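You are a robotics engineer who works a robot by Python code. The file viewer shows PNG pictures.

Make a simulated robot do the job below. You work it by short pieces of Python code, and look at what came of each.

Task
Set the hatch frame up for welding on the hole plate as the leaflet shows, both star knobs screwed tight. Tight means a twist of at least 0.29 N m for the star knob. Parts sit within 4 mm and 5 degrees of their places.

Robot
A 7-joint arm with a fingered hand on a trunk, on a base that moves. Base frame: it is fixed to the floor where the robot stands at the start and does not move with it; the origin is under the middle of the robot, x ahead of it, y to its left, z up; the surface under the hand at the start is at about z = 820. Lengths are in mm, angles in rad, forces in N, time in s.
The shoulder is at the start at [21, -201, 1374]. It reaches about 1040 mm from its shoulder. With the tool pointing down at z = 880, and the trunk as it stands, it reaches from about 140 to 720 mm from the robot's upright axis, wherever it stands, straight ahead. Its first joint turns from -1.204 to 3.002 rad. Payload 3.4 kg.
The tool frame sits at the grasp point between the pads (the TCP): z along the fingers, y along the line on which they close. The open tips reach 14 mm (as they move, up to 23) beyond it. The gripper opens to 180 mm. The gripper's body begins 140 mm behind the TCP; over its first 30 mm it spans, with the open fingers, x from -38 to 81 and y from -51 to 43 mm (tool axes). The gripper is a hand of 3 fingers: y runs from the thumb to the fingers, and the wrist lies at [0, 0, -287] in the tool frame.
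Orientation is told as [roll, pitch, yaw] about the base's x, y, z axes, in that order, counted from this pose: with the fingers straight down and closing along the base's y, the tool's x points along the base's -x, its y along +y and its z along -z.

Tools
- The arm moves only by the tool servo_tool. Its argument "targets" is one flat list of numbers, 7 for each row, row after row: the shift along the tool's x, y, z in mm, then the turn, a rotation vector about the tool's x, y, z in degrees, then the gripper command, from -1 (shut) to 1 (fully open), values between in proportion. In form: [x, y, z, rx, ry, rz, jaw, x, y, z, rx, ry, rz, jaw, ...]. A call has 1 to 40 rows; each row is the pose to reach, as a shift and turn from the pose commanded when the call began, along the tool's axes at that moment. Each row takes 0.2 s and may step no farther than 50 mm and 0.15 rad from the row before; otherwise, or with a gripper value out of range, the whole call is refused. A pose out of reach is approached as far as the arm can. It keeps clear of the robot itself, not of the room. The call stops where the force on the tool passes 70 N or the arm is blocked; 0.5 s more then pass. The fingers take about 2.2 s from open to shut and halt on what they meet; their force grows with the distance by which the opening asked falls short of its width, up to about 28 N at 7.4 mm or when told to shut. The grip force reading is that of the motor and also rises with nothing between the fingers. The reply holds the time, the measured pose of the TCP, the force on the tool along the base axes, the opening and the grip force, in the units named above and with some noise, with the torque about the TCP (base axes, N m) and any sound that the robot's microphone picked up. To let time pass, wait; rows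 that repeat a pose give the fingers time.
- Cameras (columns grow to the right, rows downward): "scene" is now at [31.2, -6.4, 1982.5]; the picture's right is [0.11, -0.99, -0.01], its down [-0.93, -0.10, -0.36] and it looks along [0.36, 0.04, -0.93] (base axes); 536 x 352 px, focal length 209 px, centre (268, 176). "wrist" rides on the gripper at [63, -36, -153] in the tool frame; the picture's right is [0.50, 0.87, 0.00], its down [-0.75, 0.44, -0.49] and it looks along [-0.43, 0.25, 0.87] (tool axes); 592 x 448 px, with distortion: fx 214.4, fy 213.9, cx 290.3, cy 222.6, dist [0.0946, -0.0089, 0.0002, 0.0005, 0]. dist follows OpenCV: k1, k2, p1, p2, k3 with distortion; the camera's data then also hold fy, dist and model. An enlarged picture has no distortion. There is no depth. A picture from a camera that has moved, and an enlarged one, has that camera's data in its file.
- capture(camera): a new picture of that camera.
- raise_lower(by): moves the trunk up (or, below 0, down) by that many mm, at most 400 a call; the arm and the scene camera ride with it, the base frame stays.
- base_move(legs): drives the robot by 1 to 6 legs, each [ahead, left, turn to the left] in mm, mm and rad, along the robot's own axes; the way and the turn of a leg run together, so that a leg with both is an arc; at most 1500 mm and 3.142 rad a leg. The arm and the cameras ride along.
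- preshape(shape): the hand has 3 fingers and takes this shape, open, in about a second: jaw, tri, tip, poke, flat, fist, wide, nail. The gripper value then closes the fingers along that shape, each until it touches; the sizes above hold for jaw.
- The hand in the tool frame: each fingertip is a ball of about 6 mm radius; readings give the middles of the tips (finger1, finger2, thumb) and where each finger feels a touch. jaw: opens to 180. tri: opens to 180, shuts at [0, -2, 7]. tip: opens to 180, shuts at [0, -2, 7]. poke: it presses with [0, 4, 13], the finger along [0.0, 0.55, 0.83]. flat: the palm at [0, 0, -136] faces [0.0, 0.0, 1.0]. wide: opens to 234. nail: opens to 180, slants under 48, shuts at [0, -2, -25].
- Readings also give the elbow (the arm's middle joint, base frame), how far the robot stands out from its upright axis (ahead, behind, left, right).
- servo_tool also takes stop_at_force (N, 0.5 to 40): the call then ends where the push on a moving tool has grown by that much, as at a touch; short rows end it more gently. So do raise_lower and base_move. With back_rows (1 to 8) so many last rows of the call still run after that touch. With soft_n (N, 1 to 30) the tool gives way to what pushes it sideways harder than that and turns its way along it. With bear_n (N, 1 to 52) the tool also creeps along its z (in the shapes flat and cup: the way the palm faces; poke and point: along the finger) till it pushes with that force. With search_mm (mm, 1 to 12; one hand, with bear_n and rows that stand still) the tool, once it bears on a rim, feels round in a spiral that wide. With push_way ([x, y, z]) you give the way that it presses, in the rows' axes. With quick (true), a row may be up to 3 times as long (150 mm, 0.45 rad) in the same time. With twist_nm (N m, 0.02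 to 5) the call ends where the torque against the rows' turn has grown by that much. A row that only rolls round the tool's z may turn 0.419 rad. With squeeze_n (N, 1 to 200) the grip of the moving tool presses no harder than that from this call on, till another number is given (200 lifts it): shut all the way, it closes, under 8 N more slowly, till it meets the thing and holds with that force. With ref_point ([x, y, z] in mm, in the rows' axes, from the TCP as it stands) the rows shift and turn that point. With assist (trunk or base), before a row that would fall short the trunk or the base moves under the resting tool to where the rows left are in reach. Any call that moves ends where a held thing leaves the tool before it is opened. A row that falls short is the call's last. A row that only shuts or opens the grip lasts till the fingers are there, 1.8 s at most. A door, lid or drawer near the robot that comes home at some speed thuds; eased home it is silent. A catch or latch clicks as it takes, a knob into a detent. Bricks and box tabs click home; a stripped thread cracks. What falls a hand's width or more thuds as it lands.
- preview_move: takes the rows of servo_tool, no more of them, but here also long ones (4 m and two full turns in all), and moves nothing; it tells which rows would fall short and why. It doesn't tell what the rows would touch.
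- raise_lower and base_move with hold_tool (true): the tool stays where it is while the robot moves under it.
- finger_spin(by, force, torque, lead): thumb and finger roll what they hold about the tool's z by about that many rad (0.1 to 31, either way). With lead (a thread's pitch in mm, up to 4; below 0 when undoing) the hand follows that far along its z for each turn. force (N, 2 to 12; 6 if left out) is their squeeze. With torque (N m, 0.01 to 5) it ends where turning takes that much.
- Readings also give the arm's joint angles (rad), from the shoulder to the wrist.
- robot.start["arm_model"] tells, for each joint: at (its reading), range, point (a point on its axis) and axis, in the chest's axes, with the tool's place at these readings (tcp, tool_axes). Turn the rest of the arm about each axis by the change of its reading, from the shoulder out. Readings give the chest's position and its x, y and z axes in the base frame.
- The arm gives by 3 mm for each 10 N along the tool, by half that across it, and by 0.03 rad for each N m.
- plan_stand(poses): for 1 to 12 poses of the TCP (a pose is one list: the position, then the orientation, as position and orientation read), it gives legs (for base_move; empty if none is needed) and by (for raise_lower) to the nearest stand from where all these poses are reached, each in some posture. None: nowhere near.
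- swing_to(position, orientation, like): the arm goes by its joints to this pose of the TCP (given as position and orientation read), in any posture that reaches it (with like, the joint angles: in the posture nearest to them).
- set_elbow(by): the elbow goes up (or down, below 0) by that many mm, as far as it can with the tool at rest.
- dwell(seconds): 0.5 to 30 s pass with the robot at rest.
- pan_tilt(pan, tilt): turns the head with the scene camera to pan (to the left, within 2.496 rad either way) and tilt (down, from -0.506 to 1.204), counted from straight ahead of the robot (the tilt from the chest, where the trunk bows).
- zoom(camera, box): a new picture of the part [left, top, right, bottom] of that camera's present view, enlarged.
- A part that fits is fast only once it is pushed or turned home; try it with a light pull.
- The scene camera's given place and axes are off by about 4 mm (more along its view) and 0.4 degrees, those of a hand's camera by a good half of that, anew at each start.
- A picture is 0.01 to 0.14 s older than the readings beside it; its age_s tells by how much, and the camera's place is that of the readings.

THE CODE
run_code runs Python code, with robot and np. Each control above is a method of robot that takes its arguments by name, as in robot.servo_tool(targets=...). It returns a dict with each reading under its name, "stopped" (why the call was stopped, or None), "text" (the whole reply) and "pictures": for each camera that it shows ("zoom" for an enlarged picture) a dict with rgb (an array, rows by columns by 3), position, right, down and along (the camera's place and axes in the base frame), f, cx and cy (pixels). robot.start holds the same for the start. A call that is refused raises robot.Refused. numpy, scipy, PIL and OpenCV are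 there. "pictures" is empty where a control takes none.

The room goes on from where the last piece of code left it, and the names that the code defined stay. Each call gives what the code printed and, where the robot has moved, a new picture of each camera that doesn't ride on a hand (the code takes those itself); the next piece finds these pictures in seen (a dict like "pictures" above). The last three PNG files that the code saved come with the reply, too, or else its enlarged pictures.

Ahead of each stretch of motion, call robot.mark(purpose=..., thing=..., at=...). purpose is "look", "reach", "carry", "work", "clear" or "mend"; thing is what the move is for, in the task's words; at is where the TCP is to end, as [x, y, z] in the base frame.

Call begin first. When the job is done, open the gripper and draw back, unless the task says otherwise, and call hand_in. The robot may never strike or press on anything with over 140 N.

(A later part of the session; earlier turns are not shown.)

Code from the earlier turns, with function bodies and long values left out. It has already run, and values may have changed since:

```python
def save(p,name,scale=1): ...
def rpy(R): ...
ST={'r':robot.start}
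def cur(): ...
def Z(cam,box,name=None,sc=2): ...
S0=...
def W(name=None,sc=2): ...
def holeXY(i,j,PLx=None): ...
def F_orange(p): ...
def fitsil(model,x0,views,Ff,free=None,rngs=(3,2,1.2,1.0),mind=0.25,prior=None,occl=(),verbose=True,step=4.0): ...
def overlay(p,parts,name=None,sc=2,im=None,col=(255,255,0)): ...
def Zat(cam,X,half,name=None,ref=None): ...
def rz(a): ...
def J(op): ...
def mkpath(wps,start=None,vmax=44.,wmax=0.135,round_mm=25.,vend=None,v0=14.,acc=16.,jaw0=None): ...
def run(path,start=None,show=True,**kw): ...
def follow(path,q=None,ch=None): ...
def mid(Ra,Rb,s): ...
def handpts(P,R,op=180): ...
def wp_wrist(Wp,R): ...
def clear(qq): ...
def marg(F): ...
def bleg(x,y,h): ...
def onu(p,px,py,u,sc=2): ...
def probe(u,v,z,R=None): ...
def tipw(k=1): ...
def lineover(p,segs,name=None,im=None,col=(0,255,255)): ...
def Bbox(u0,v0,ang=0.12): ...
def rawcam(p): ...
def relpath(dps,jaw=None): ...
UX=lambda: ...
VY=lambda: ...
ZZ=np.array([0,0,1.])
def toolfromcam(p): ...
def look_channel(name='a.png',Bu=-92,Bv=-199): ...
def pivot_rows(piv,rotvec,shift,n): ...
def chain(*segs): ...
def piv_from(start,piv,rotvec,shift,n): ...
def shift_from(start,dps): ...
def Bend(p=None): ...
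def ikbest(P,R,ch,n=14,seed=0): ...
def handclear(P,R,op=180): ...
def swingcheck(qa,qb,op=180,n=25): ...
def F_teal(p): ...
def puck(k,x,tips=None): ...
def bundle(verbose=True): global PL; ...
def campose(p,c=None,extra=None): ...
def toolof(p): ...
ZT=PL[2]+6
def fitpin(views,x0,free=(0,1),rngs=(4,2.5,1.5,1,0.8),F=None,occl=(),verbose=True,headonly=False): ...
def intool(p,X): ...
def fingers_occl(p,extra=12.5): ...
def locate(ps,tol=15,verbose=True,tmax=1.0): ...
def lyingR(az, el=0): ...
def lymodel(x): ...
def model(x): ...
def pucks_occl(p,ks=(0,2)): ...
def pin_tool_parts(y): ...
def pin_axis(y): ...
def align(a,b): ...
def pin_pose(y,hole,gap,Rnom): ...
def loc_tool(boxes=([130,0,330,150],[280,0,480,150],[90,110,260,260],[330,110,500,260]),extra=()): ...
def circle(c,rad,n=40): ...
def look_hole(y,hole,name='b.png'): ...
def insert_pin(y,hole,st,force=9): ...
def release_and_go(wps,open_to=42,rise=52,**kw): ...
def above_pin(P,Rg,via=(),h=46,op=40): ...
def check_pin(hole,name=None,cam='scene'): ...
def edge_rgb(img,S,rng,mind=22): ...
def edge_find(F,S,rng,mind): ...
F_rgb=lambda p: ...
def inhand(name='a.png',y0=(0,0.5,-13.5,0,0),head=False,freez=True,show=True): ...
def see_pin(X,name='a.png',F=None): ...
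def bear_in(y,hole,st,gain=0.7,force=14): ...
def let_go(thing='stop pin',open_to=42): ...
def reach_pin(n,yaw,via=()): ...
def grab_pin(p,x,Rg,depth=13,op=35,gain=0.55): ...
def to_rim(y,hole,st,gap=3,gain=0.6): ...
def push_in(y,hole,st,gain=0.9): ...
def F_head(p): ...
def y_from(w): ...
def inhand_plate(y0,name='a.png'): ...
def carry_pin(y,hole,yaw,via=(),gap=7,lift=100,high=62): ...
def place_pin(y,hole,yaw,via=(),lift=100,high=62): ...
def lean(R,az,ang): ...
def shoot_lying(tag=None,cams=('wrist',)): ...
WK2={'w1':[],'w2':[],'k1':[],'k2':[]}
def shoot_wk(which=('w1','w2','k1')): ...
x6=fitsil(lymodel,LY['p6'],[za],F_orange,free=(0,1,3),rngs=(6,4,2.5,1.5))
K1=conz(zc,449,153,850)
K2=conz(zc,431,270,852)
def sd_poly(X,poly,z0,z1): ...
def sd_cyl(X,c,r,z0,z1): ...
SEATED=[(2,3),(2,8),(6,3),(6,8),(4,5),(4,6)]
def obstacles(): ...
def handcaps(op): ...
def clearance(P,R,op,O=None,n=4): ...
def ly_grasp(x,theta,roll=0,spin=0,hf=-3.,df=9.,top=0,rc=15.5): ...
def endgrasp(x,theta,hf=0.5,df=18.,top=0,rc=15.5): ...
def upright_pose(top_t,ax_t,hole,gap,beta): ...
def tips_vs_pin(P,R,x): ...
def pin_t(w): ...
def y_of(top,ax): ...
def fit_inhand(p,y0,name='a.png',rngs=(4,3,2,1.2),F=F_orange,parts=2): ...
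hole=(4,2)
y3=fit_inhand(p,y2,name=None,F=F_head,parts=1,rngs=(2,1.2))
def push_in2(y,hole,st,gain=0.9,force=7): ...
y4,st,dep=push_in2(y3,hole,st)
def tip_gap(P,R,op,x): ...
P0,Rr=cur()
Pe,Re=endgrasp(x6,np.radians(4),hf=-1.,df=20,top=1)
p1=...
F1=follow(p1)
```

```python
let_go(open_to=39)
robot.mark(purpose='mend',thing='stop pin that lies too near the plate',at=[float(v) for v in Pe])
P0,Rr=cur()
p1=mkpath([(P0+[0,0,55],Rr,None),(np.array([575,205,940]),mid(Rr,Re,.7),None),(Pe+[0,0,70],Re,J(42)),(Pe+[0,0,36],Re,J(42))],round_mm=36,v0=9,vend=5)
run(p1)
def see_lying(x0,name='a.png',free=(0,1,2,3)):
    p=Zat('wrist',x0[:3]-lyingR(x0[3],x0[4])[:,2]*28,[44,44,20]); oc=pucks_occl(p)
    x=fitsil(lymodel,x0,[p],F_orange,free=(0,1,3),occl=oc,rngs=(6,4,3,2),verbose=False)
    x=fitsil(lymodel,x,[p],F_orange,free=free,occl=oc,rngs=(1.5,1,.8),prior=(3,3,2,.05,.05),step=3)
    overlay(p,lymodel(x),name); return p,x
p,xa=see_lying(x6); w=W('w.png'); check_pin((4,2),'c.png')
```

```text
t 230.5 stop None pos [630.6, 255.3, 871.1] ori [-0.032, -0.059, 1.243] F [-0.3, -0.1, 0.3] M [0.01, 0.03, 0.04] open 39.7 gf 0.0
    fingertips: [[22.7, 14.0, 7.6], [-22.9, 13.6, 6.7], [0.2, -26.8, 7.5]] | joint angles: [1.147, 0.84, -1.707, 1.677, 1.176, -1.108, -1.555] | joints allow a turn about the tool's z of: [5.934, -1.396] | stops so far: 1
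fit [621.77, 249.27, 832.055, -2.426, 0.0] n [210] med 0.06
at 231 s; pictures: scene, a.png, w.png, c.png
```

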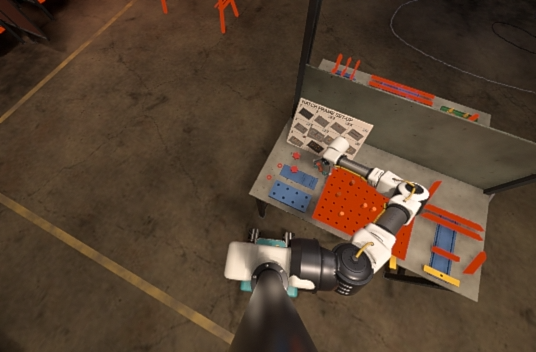

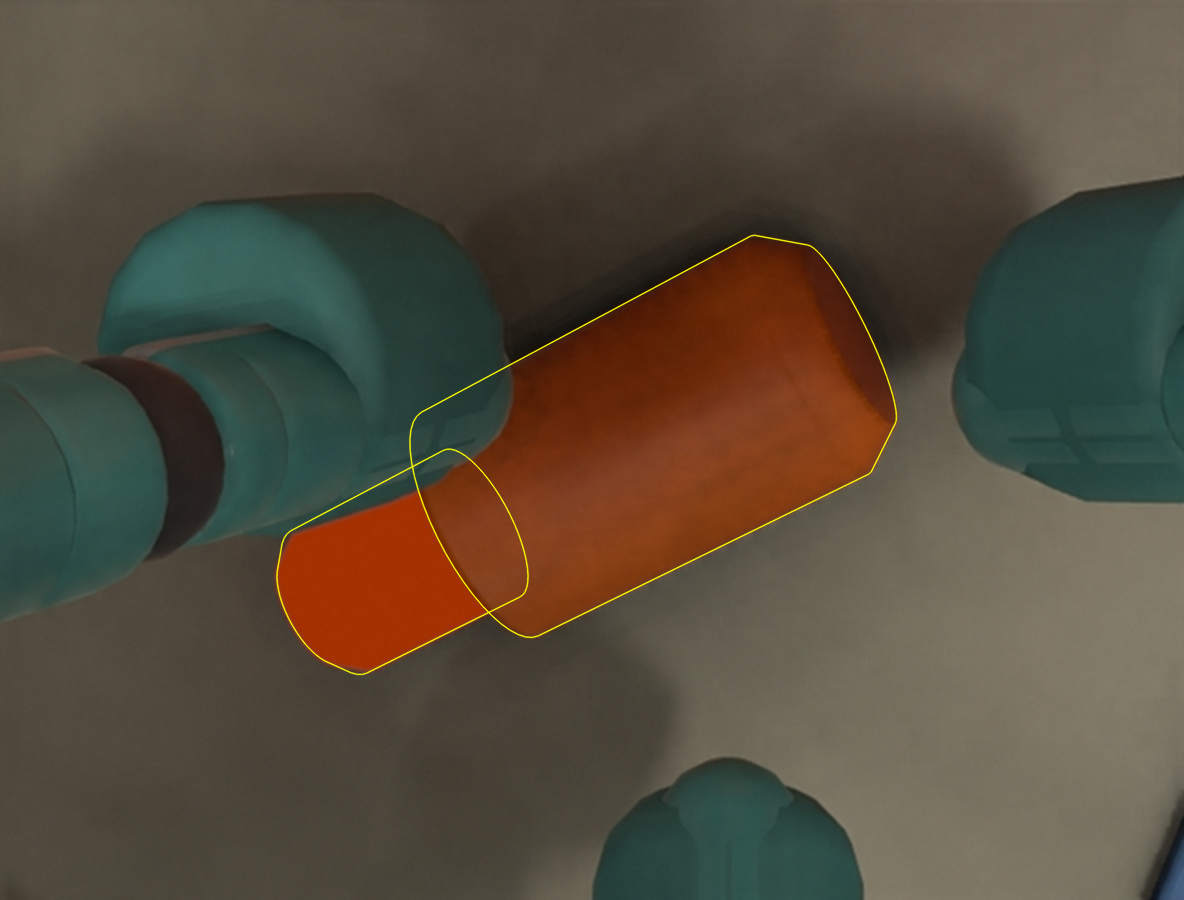

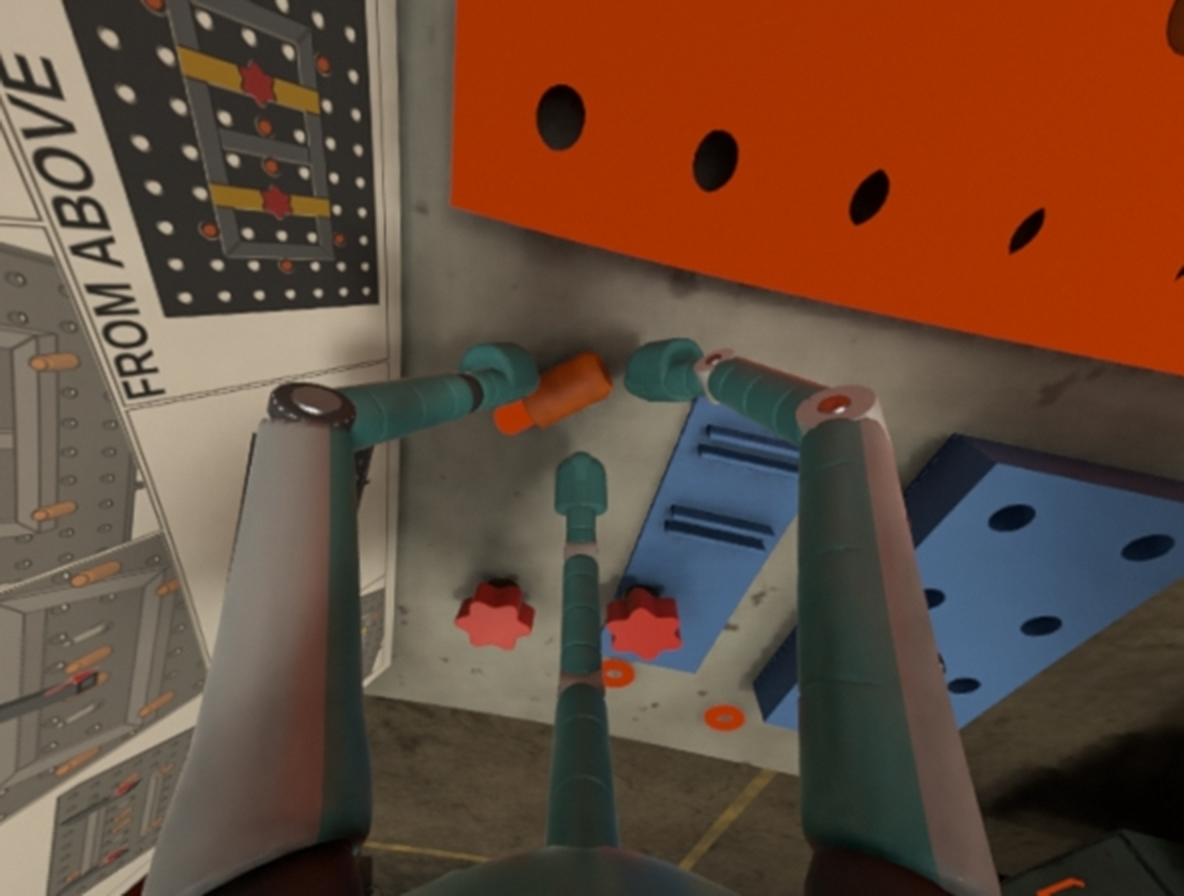

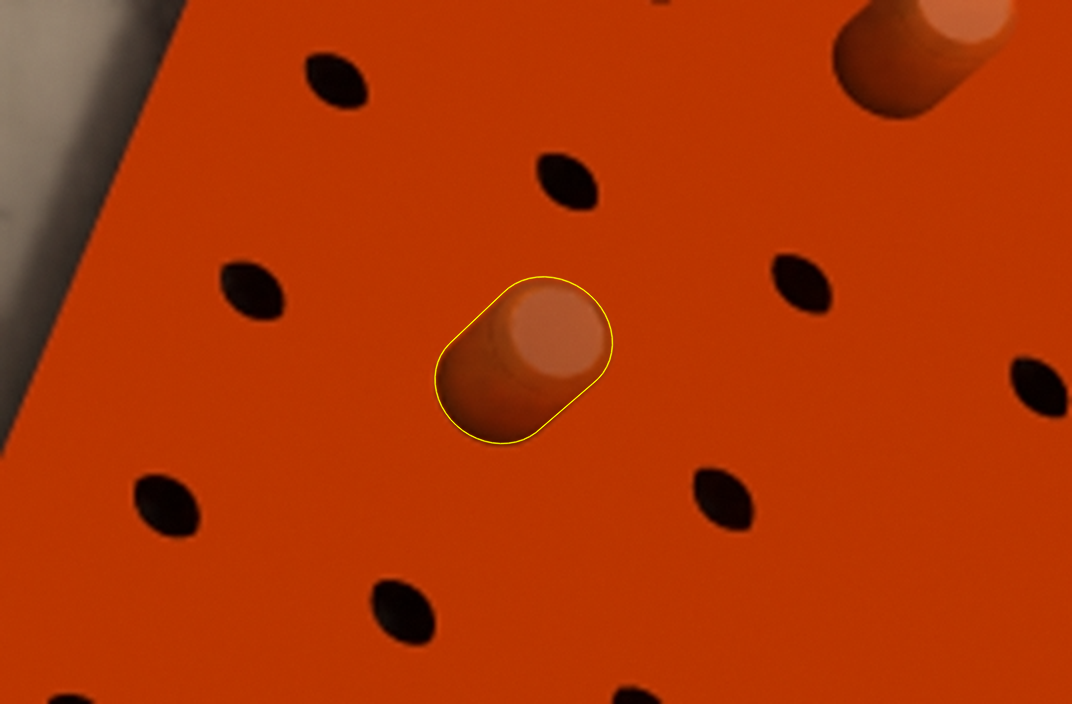

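```python
WK2['k1'].append(Zat('wrist',K1-[0,0,14],[42,42,26],'b.png')); WK2['k2'].append(Zat('wrist',K2-[0,0,14],[42,42,26]))
LF=Z('wrist',[10,0,220,170],'c.png')
st=toolof(p); Pe,Re=endgrasp(xa,np.radians(4),hf=-1.2,df=21.5,top=1)
Pe[:2]=Pe[:2]-0.25*(Pe-st[0])[:2]*0
path=mkpath([(Pe+[0,0,18],Re,J(41)),(Pe,Re,J(40))],start=st,vmax=14,v0=8,vend=3,round_mm=10)
run(path+[path[-1],(Pe,Re,-1)],start=st,squeeze_n=8)
p,xb=see_lying(xa); P,R=toolof(p); print(tips_vs_pin(P,R,xb))
```

```text
t 232.9 stop None pos [631.9, 256.7, 835.6] ori [-0.036, -0.063, 1.233] F [0.0, -0.6, 1.6] M [-0.05, 0.05, 0.02] open 26.1 gf 8.0
    mean force: [-0.56, -0.62, 2.82] | fingertips: [[15.5, 8.5, 7.8], [-16.7, 9.9, 6.8], [-0.6, -19.5, 7.1]] | touch: [[14.3, 8.3, 12.8], [-14.5, 6.4, 6.8], [-3.0, -14.9, 7.1]] | joint angles: [1.093, 0.798, -1.714, 1.595, 1.145, -1.047, -1.56] | joints allow a turn about the tool's z of: [5.934, -1.396] | stops so far: 1
fit [623.296, 248.834, 831.49, -2.421, 0.0] n [191] med 0.05
[[ -5.7   0.5  -5.1]
 [ 21.5 -16.5  -2.1]
 [ 21.9  17.   -2.4]]
at 233 s; pictures: scene, b.png, c.png, a.png
```

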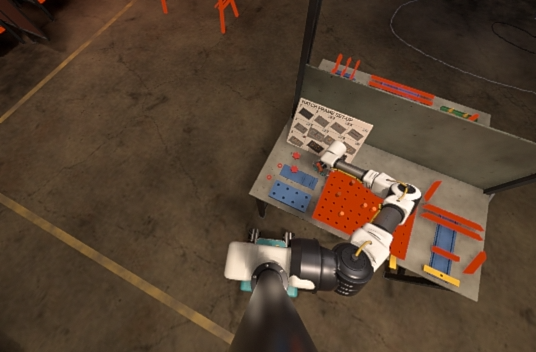

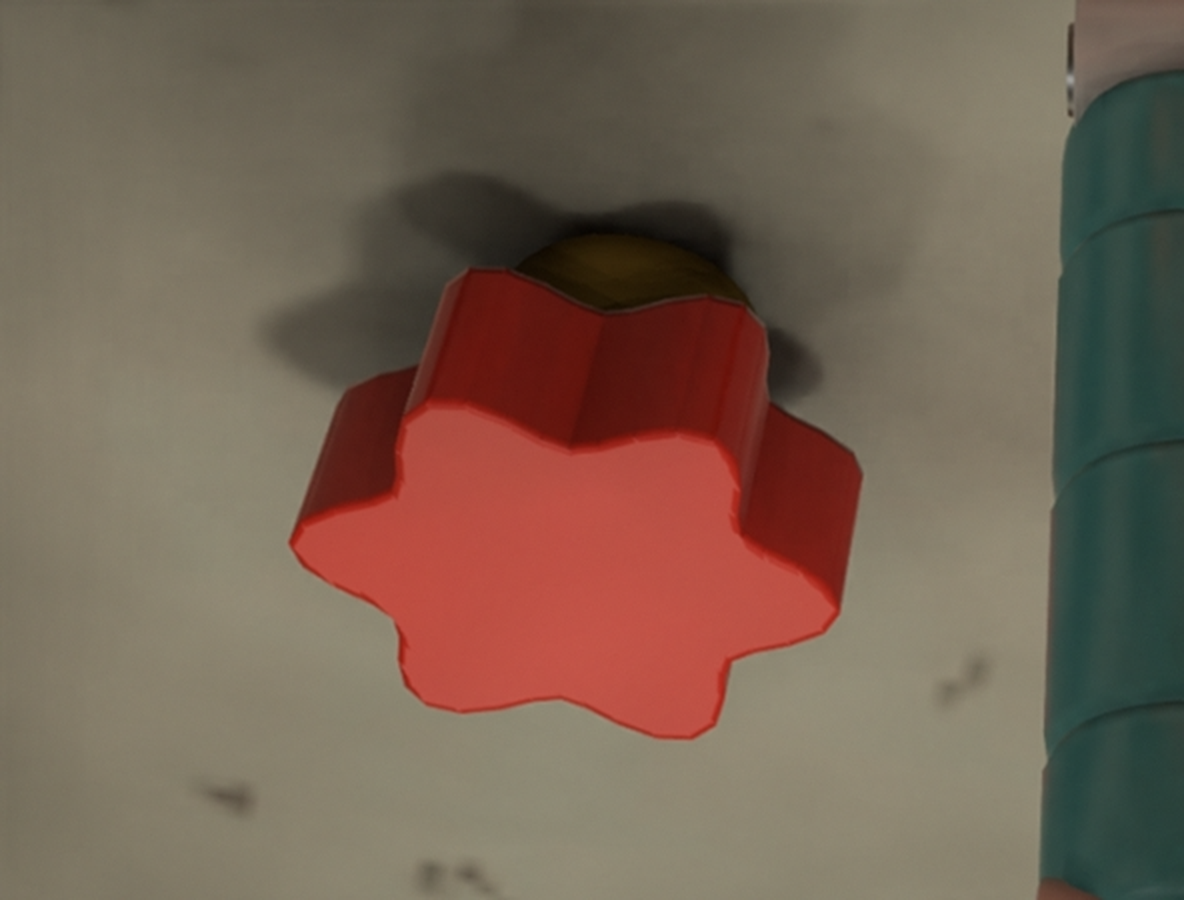

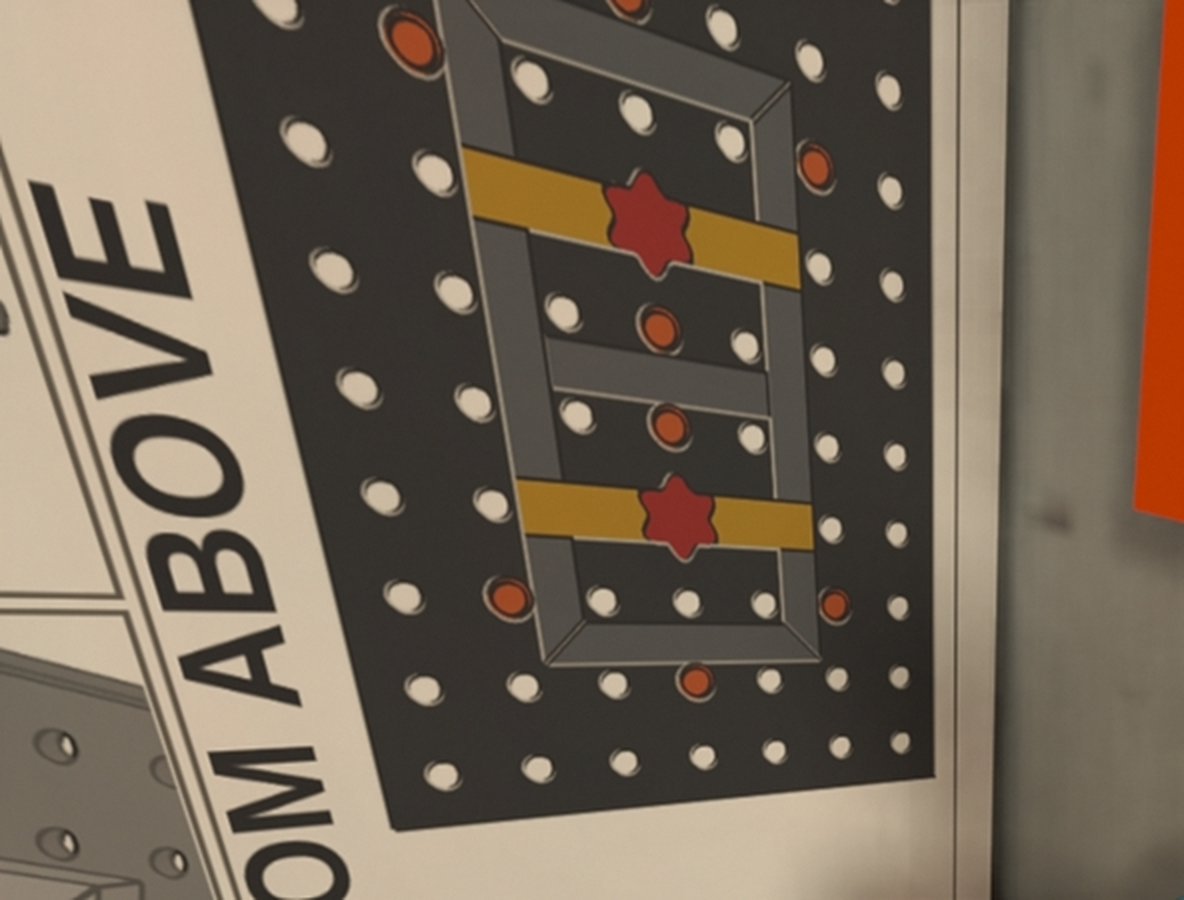

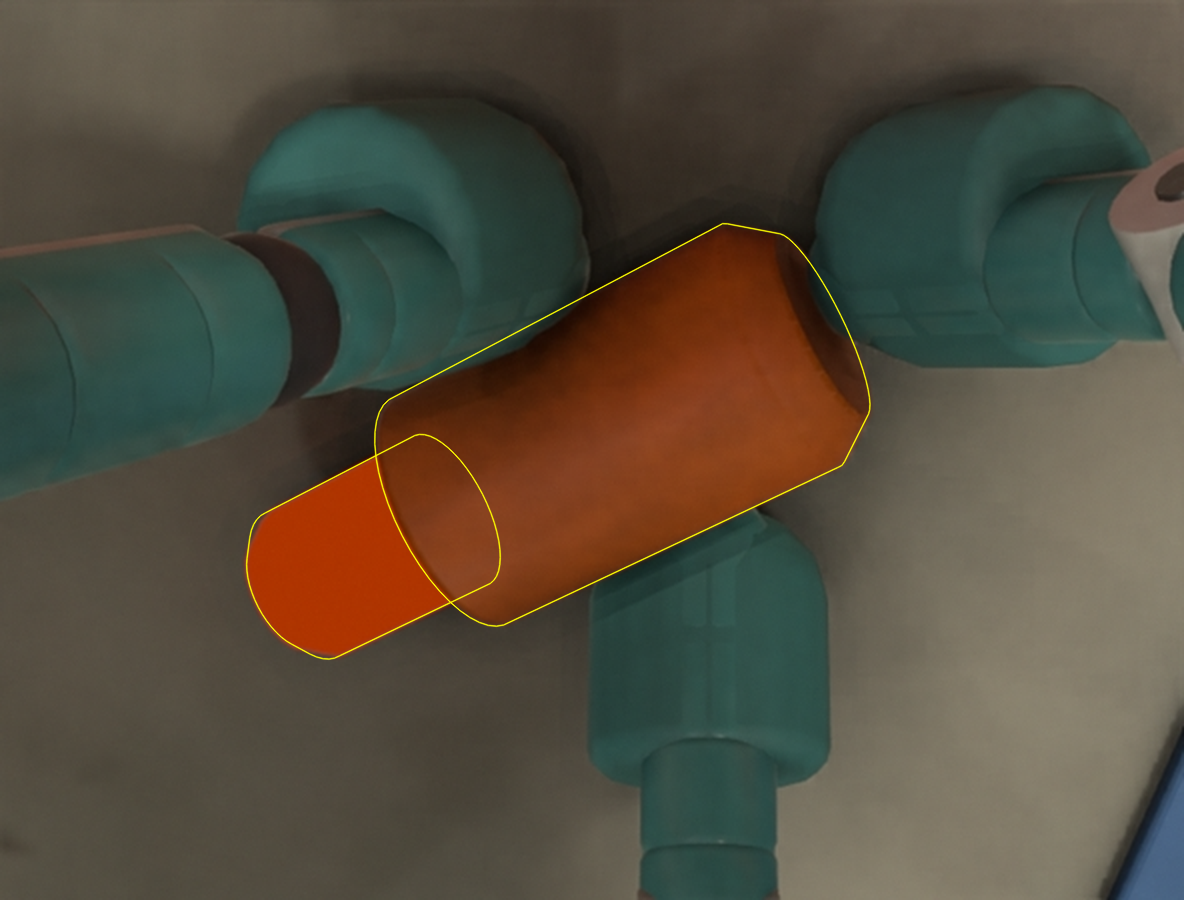

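```python
P,R=cur(); dz=np.radians(-171)-xb[3]; xn=np.array([620,285,832,np.radians(-171),0])
Rn=rz(dz)@R; Pn=xn[:3]+rz(dz)@(P-xb[:3]); Pn[2]=P[2]+0.6; print(Pn,dz)
robot.mark(purpose='mend',thing='stop pin that lies too near the plate',at=[float(v) for v in Pn])
path=mkpath([(P+[0,0,8],R,None),(Pn+[0,0,8],Rn,None),(Pn,Rn,None)],start=(P,R),vmax=26,wmax=.12,v0=6,vend=2,round_mm=8)
run(path+[path[-1]],start=(P,R))
p,xc=see_lying(xn,free=(0,1,2,3,4)); P,R=toolof(p); print(tips_vs_pin(P,R,xc))
```

```text
[631.48 287.05 836.2 ] -0.5639429899256729
t 235.0 stop None pos [630.2, 286.7, 838.5] ori [-0.031, -0.065, 0.675] F [0.5, 1.1, -2.1] M [-0.01, 0.02, 0.04] open 25.0 gf 8.0
    fingertips: [[13.7, 7.4, 6.3], [-14.6, 9.2, 6.9], [0.4, -18.1, 7.3]] | touch: [[10.3, 4.9, 6.8], [-14.2, 6.0, 5.9], [-2.4, -14.0, 6.4]] | joint angles: [1.058, 0.73, -1.66, 1.583, 1.08, -1.129, -0.946] | joints allow a turn about the tool's z of: [5.236, -2.094] | stops so far: 1
fit [619.925, 286.931, 834.339, -2.988, -0.013] n [177] med 0.06
[[ -4.8   1.1  -2.8]
 [ 18.8 -14.5  -2. ]
 [ 19.5  16.6  -2.5]]
at 235 s; pictures: scene, a.png
```

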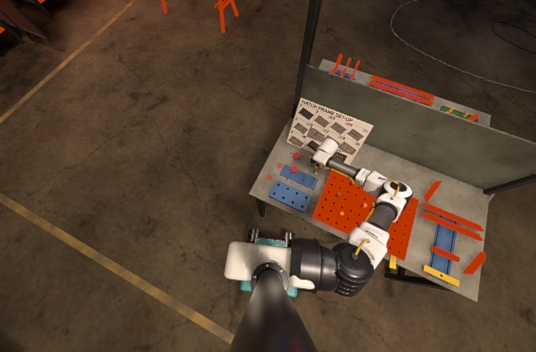

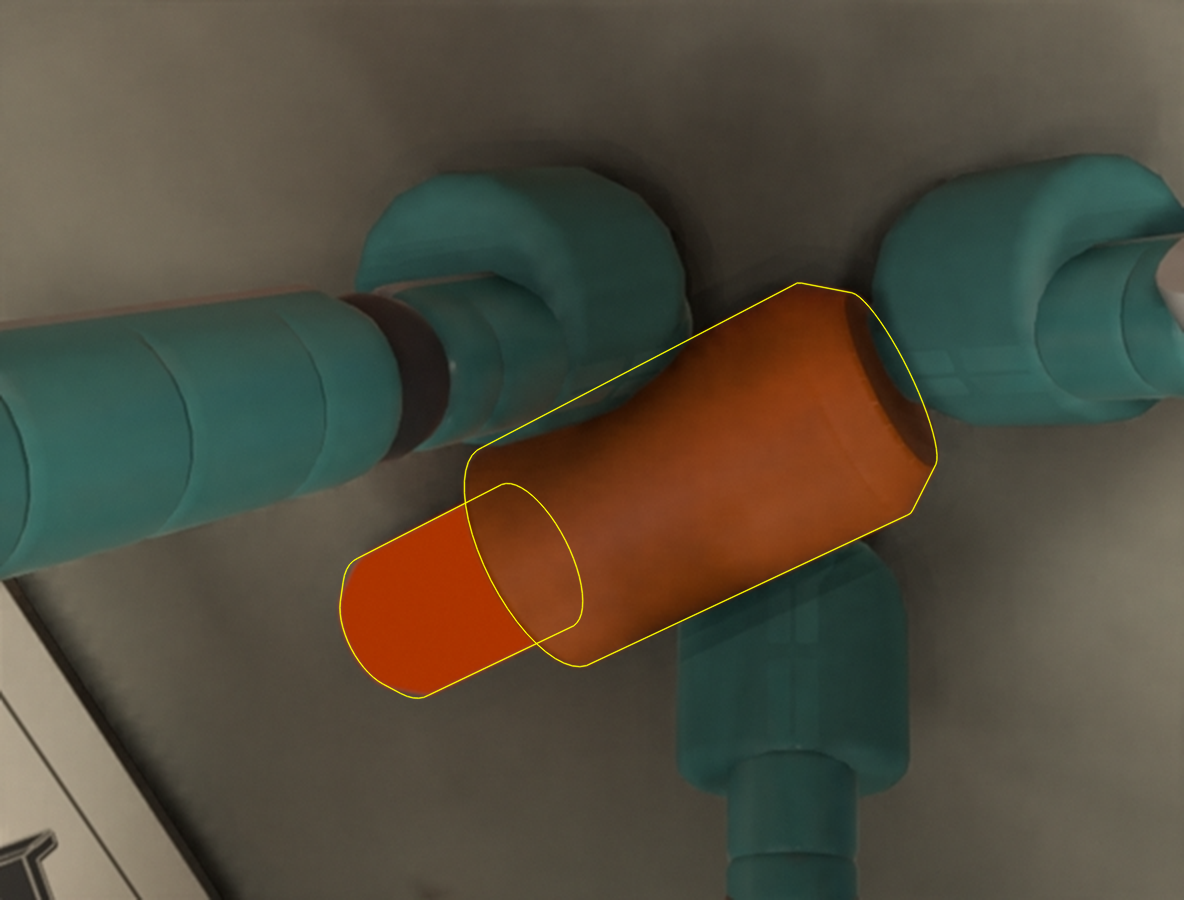

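```python
P,R=cur()
r=run([(P-ZZ*1.6,R,-1),(P-ZZ*2.7,R,-1),(P-ZZ*2.7,R,-1),(P-ZZ*2.7,R,J(38))],start=(P,R))
x0=xc.copy(); x0[2]=832; x0[4]=0
p,xd=see_lying(x0,name=None)
Pa,Ra,_=ly_grasp(xd,np.radians(48),0,hf=-2,df=10,top=0); print(clearance(Pa,Ra,37))
a=lyingR(xd[3],0)[:,2]; Hov=Pa+a*10+[0,0,26]
robot.mark(purpose='reach',thing='stop pin',at=[float(v) for v in Pa])
P,R=cur()
path=mkpath([(P+[0,0,32],R,None),(Hov+[4,0,6],mid(R,Ra,.8),None),(Hov,Ra,None)],round_mm=14,v0=9,vend=6)
print([tip_gap(P_,R_,38,xd).min().round(1) for P_,R_,j in path])
assert min(tip_gap(P_,R_,38,xd).min() for P_,R_,j in path)>1.5
run(path); p,xe=see_lying(xd)
```

```text
t 236.6 stop None pos [632.3, 287.1, 836.6] ori [-0.033, -0.067, 0.677] F [-0.4, 0.1, 1.9] M [-0.03, 0.03, -0.01] open 37.4 gf 0.0
    mean force: [-0.16, -0.22, -0.43] | fingertips: [[19.6, 12.0, 6.2], [-20.8, 12.9, 7.0], [-0.6, -24.5, 7.0]] | touch: [[20.8, 11.9, 14.6], -, -] | joint angles: [1.054, 0.726, -1.66, 1.573, 1.079, -1.124, -0.951] | joints allow a turn about the tool's z of: [5.236, -2.094] | stops so far: 1
fit [621.399, 286.727, 831.406, -2.985, 0.0] n [226] med 0.07
{'bench': 0.6, 'plate': 20.6, 'tray': 22.4, 'k2': 41.7}
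[np.float64(7.6), np.float64(14.9), np.float64(14.3), np.float64(13.8), np.float64(13.4), np.float64(13.3), np.float64(13.5), np.float64(13.9), np.float64(14.7), np.float64(14.2), np.float64(13.3), np.float64(12.7), np.float64(12.4)]
t 239.9 stop None pos [620.2, 287.5, 863.5] ori [-0.835, 0.005, 1.725] F [-0.9, 0.4, 0.1] M [0.01, 0.04, -0.02] open 38.3 gf 0.0
    fingertips: [[22.1, 11.7, 8.3], [-20.8, 12.9, 7.0], [-0.6, -25.7, 6.9]] | joint angles: [0.963, 0.84, -2.042, 1.822, -0.199, -1.122, -1.045] | joints allow a turn about the tool's z of: [5.934, -2.269] | stops so far: 1
fit [622.157, 286.719, 830.695, -2.978, 0.0] n [172] med 0.05
at 240 s; pictures: scene, a.png
```

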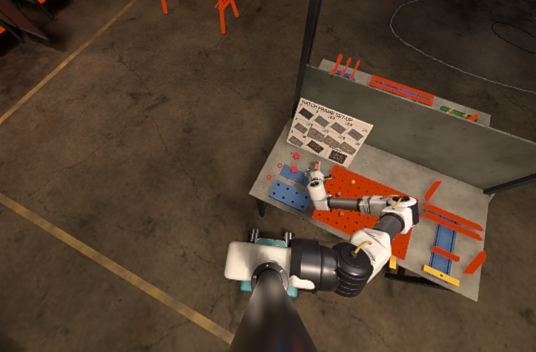

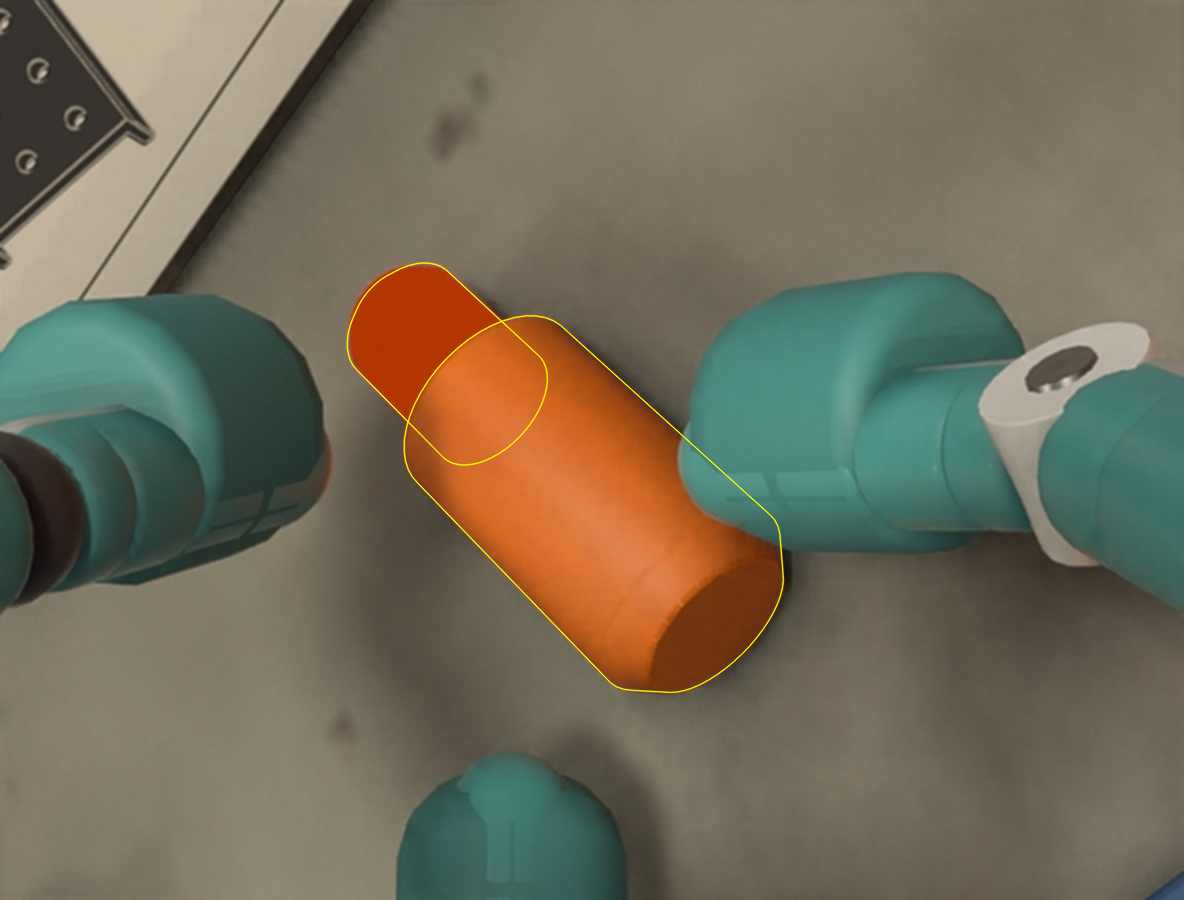

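```python
st=toolof(p); xg=xe.copy(); xg[2]+=0.5
Pg,Rg,inf=ly_grasp(xg,np.radians(48),0,hf=-1.8,top=0,df=11)
a=lyingR(xg[3],0)[:,2]
path=mkpath([(Pg+a*3+[0,0,12],Rg,J(38)),(Pg,Rg,J(35))],start=st,vmax=14,v0=8,vend=3,round_mm=10)
r=run(path+[path[-1]],start=st,stop_at_force=6)
p,xb=see_lying(xe); P,R=toolof(p); print(tips_vs_pin(P,R,xb))
```

```text
t 241.4 stop None pos [632.8, 289.4, 841.3] ori [-0.832, 0.0, 1.734] F [-0.2, 0.7, 0.1] M [-0.03, 0.01, 0.02] open 33.4 gf 0.0
    fingertips: [[20.7, 12.4, 7.8], [-21.4, 11.7, 6.9], [-0.2, -23.8, 7.4]] | touch: [[18.8, 15.4, 15.1], -, -] | joint angles: [0.951, 0.805, -2.051, 1.724, -0.215, -1.054, -1.007] | joints allow a turn about the tool's z of: [5.934, -2.269] | stops so far: 1
fit [620.63, 285.187, 831.187, -2.979, 0.0] n [154] med 0.04
[[  9.2  19.1  -4.1]
 [  9.1 -23.   -2.9]
 [ 33.2  -1.7  23.1]]
at 241 s; pictures: scene, a.png
```

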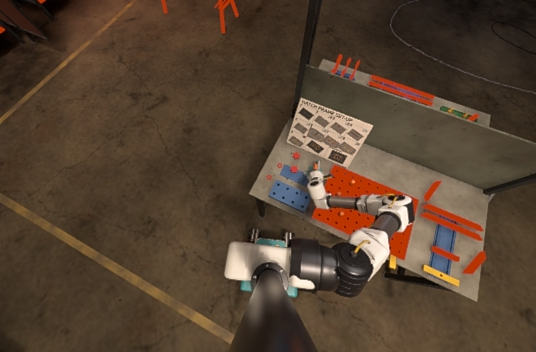

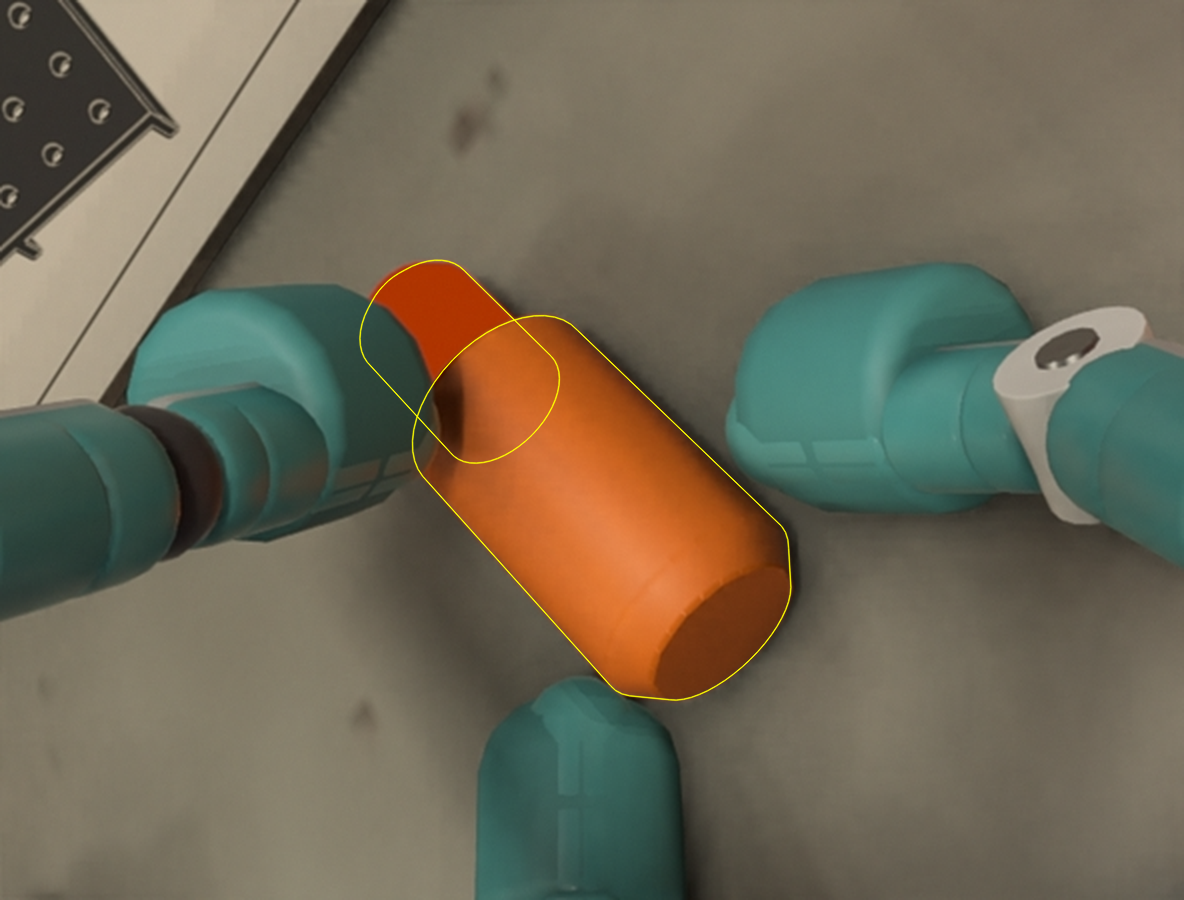

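```python
Rp=lyingR(xb[3],0); d=1.5*Rp[:,1]+np.array([0,0,-0.7])
P,R=cur()
r=run([(P+d*.7,R,J(35)),(P+d,R,-1),(P+d,R,-1)],start=(P,R),squeeze_n=14)
p,xc=see_lying(xb,name='b.png',free=(0,1,2,3,4)); Pq,Rq=toolof(p); print(tips_vs_pin(Pq,Rq,xc))
```

```text
t 242.8 stop None pos [633.2, 287.4, 840.7] ori [-0.836, -0.003, 1.732] F [0.9, 0.6, 1.4] M [0.0, -0.07, -0.01] open 22.8 gf 14.7
    fingertips: [[15.8, 8.2, 6.5], [-15.2, 7.6, 7.3], [0.0, -14.2, 6.1]] | touch: [[11.6, 8.9, 7.4], [-12.3, 5.8, 5.4], [0.5, -10.8, 8.3]] | joint angles: [0.951, 0.808, -2.051, 1.723, -0.22, -1.052, -1.005] | joints allow a turn about the tool's z of: [5.934, -2.269] | stops so far: 1
fit [622.105, 286.583, 832.102, -2.989, 0.024] n [123] med 0.06
[[ 11.3  16.1  -0.3]
 [ 12.  -14.9  -0.3]
 [ 25.5   0.2  16.9]]
at 243 s; pictures: scene, b.png
```

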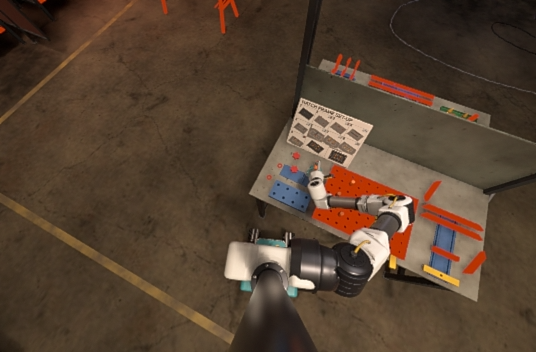

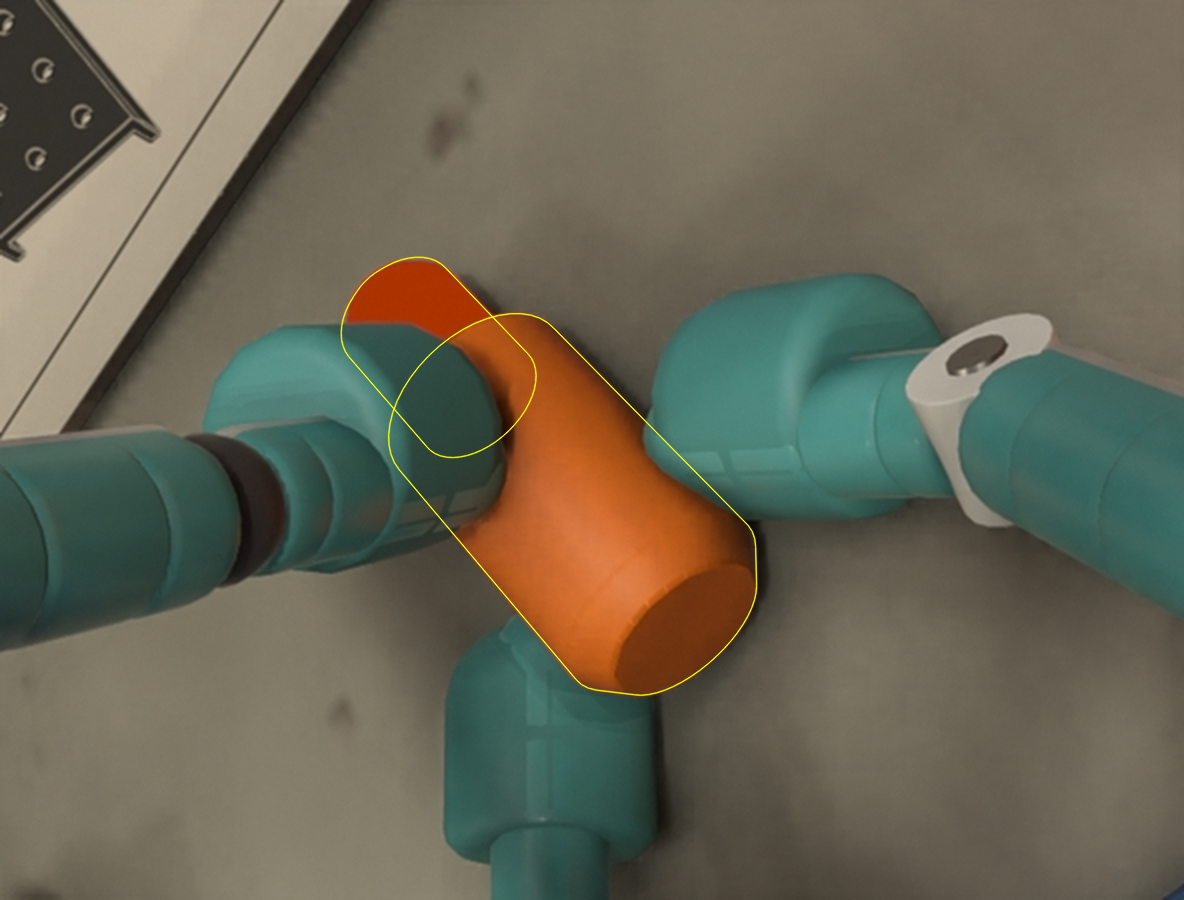

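```python
robot.mark(purpose='carry',thing='stop pin',at=[float(v) for v in holeXY(4,9)+[0,0,30]])
P,R=cur(); tt=Rq.T@(xc[:3]-Pq); at=-Rq.T@lyingR(xc[3],xc[4])[:,2]
Rv=align(R[:,2],-ZZ)@R
path=mkpath([(P+[0,0,40],R,None),(P+[-25,-8,100],mid(R,Rv,.45),None),(P+[-55,-35,150],Rv,None)],v0=7,vend=10,vmax=36)
F=follow(path); print(len(path),marg(F).round(2),F[:,7].max().round(2),[min(clearance(P_,R_,24).values()) for P_,R_,j in path])
run(path)
p=Zat('wrist',cur()[0]+cur()[1]@[0,-5,14],[34,34,46],'a.png')
y=fit_inhand(p,y_of(np.array([0,12,-5]),np.array([0,-.44,.90])),rngs=(7,5,3,2,1.2),name='b.png')
```

```text
10 [1.69 1.24 0.58 0.44 1.57 0.64 1.05] 0.0 [15.8, 38.4, 60.0, 78.1, 87.4, 94.5, 102.2, 110.4, 117.0, 121.5]
t 245.5 stop None pos [578.8, 251.0, 989.0] ori [-0.002, -0.006, 1.733] F [-0.4, 0.5, -2.4] M [-0.01, -0.01, 0.01] open 20.9 gf 14.2
    fingertips: [[15.5, 9.1, 6.6], [-13.7, 8.2, 6.7], [0.3, -10.3, 4.9]] | touch: [[11.8, 8.9, 7.4], [-11.9, 8.8, 6.2], [0.2, -6.8, 6.5]] | joint angles: [1.527, 0.935, -1.941, 1.986, 1.37, -1.213, -1.901] | joints allow a turn about the tool's z of: [4.887, -1.047] | stops so far: 1
fit [-0.154, 13.563, -2.693, 0.482, -0.008] n [104] med 0.05
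fit [0.652, 12.815, -4.54, 0.469, -0.013] n [157] med 0.05
top [ 0.65 12.82 -4.54] axis [-0.01 -0.45  0.89] tilt 26.9 | tips from end [11.4 12.3 18.9] radial [15.1 14.2 16.4] angles [ -0. 170. -97.]
at 245 s; pictures: scene, a.png, b.png
```

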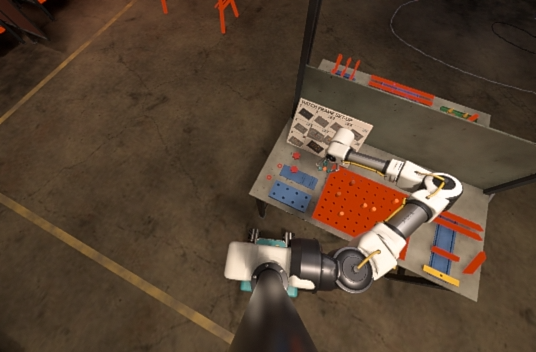

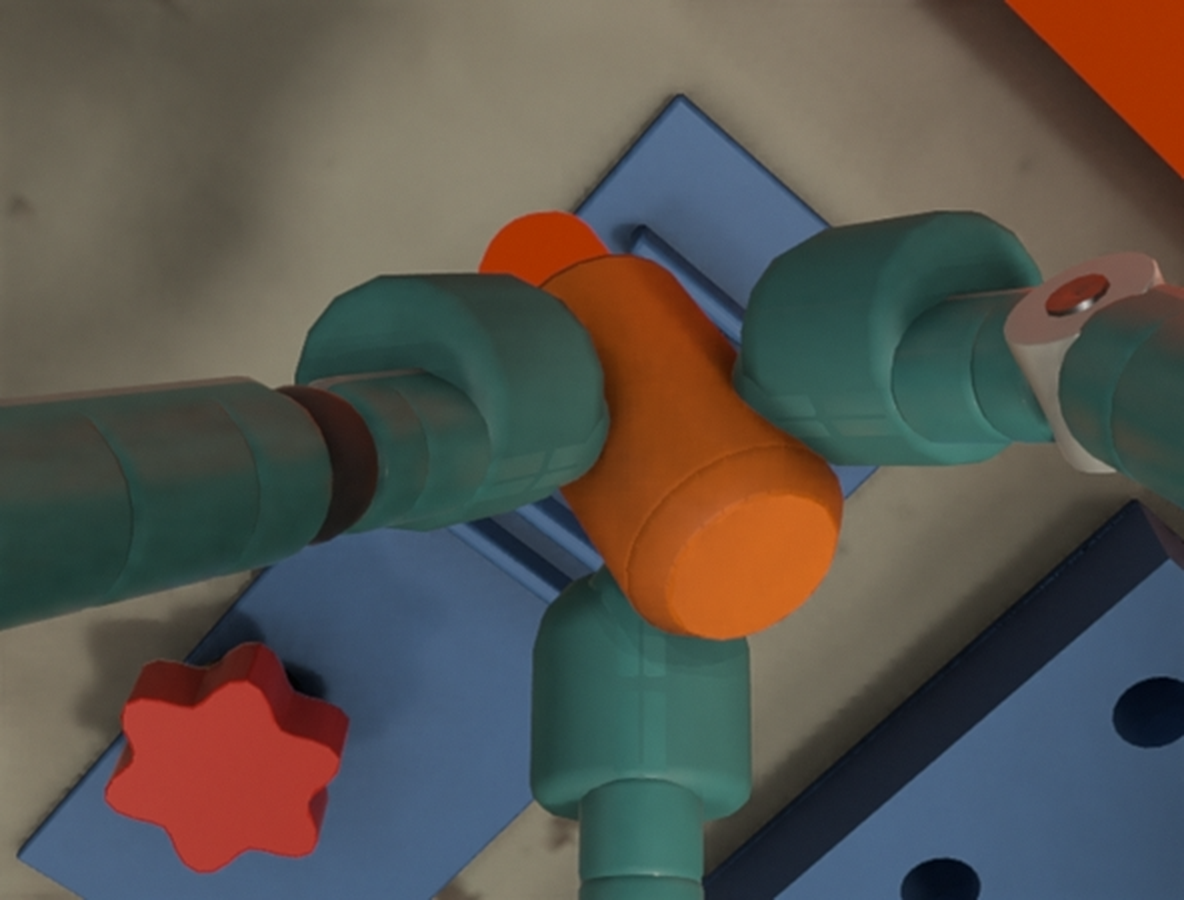

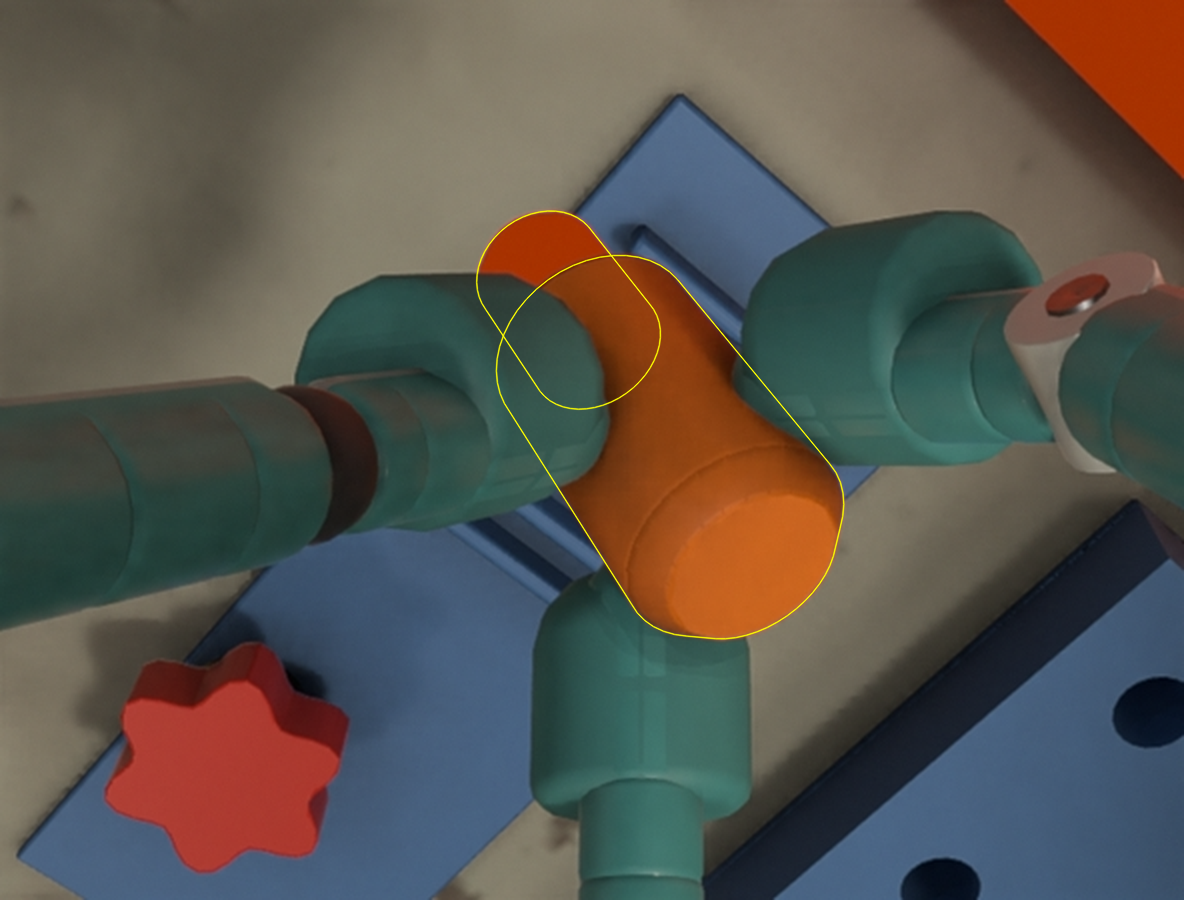

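```python
RZ=[Zat('scene',[520,-520,840],[300,260,30],'a.png')]
f=Z('scene',[230,150,520,352],'b.png')
save(S0[3],'c.png',2); print(rawcam(S0[3])[0], ST['r']['text'])
```

```text
[  31.2   -6.4 1982.5] t: 245.5
position: [578.8, 251.0, 989.0]
orientation: [-0.002, -0.006, 1.733]
contact_force: [-0.4, 0.5, -2.4]
wrist_torque: [-0.01, -0.01, 0.01]
opening: 20.9
gripper_force: 14.2
shape: jaw
fingertips: [[15.5, 9.1, 6.6], [-13.7, 8.2, 6.7], [0.3, -10.3, 4.9]]
touch: [[11.8, 8.9, 7.4], [-11.9, 8.8, 6.2], [0.2, -6.8, 6.5]]
joint angles: [1.527, 0.935, -1.941, 1.986, 1.37, -1.213, -1.901]
elbow: [422.7, -53.0, 1408.8]
joints allow a turn about the tool's z of: [4.887, -1.047]
trunk travel left (down, up): [-536.0, 6.0]
robot x, y, heading: [12.6, 332.1, 0.311]
stands out: [584.0, 287.0, 266.0, 579.0]
chest position: [18.9, 327.1, 1430.9]
chest axes: [[0.9523, 0.3052, -0.0023], [-0.3052, 0.9523, 0.0048], [0.0036, -0.0039, 1.0]]
head pan, tilt: [0.105, 1.201]
stops so far: 1
at 245 s; pictures: a.png, b.png, c.png
```

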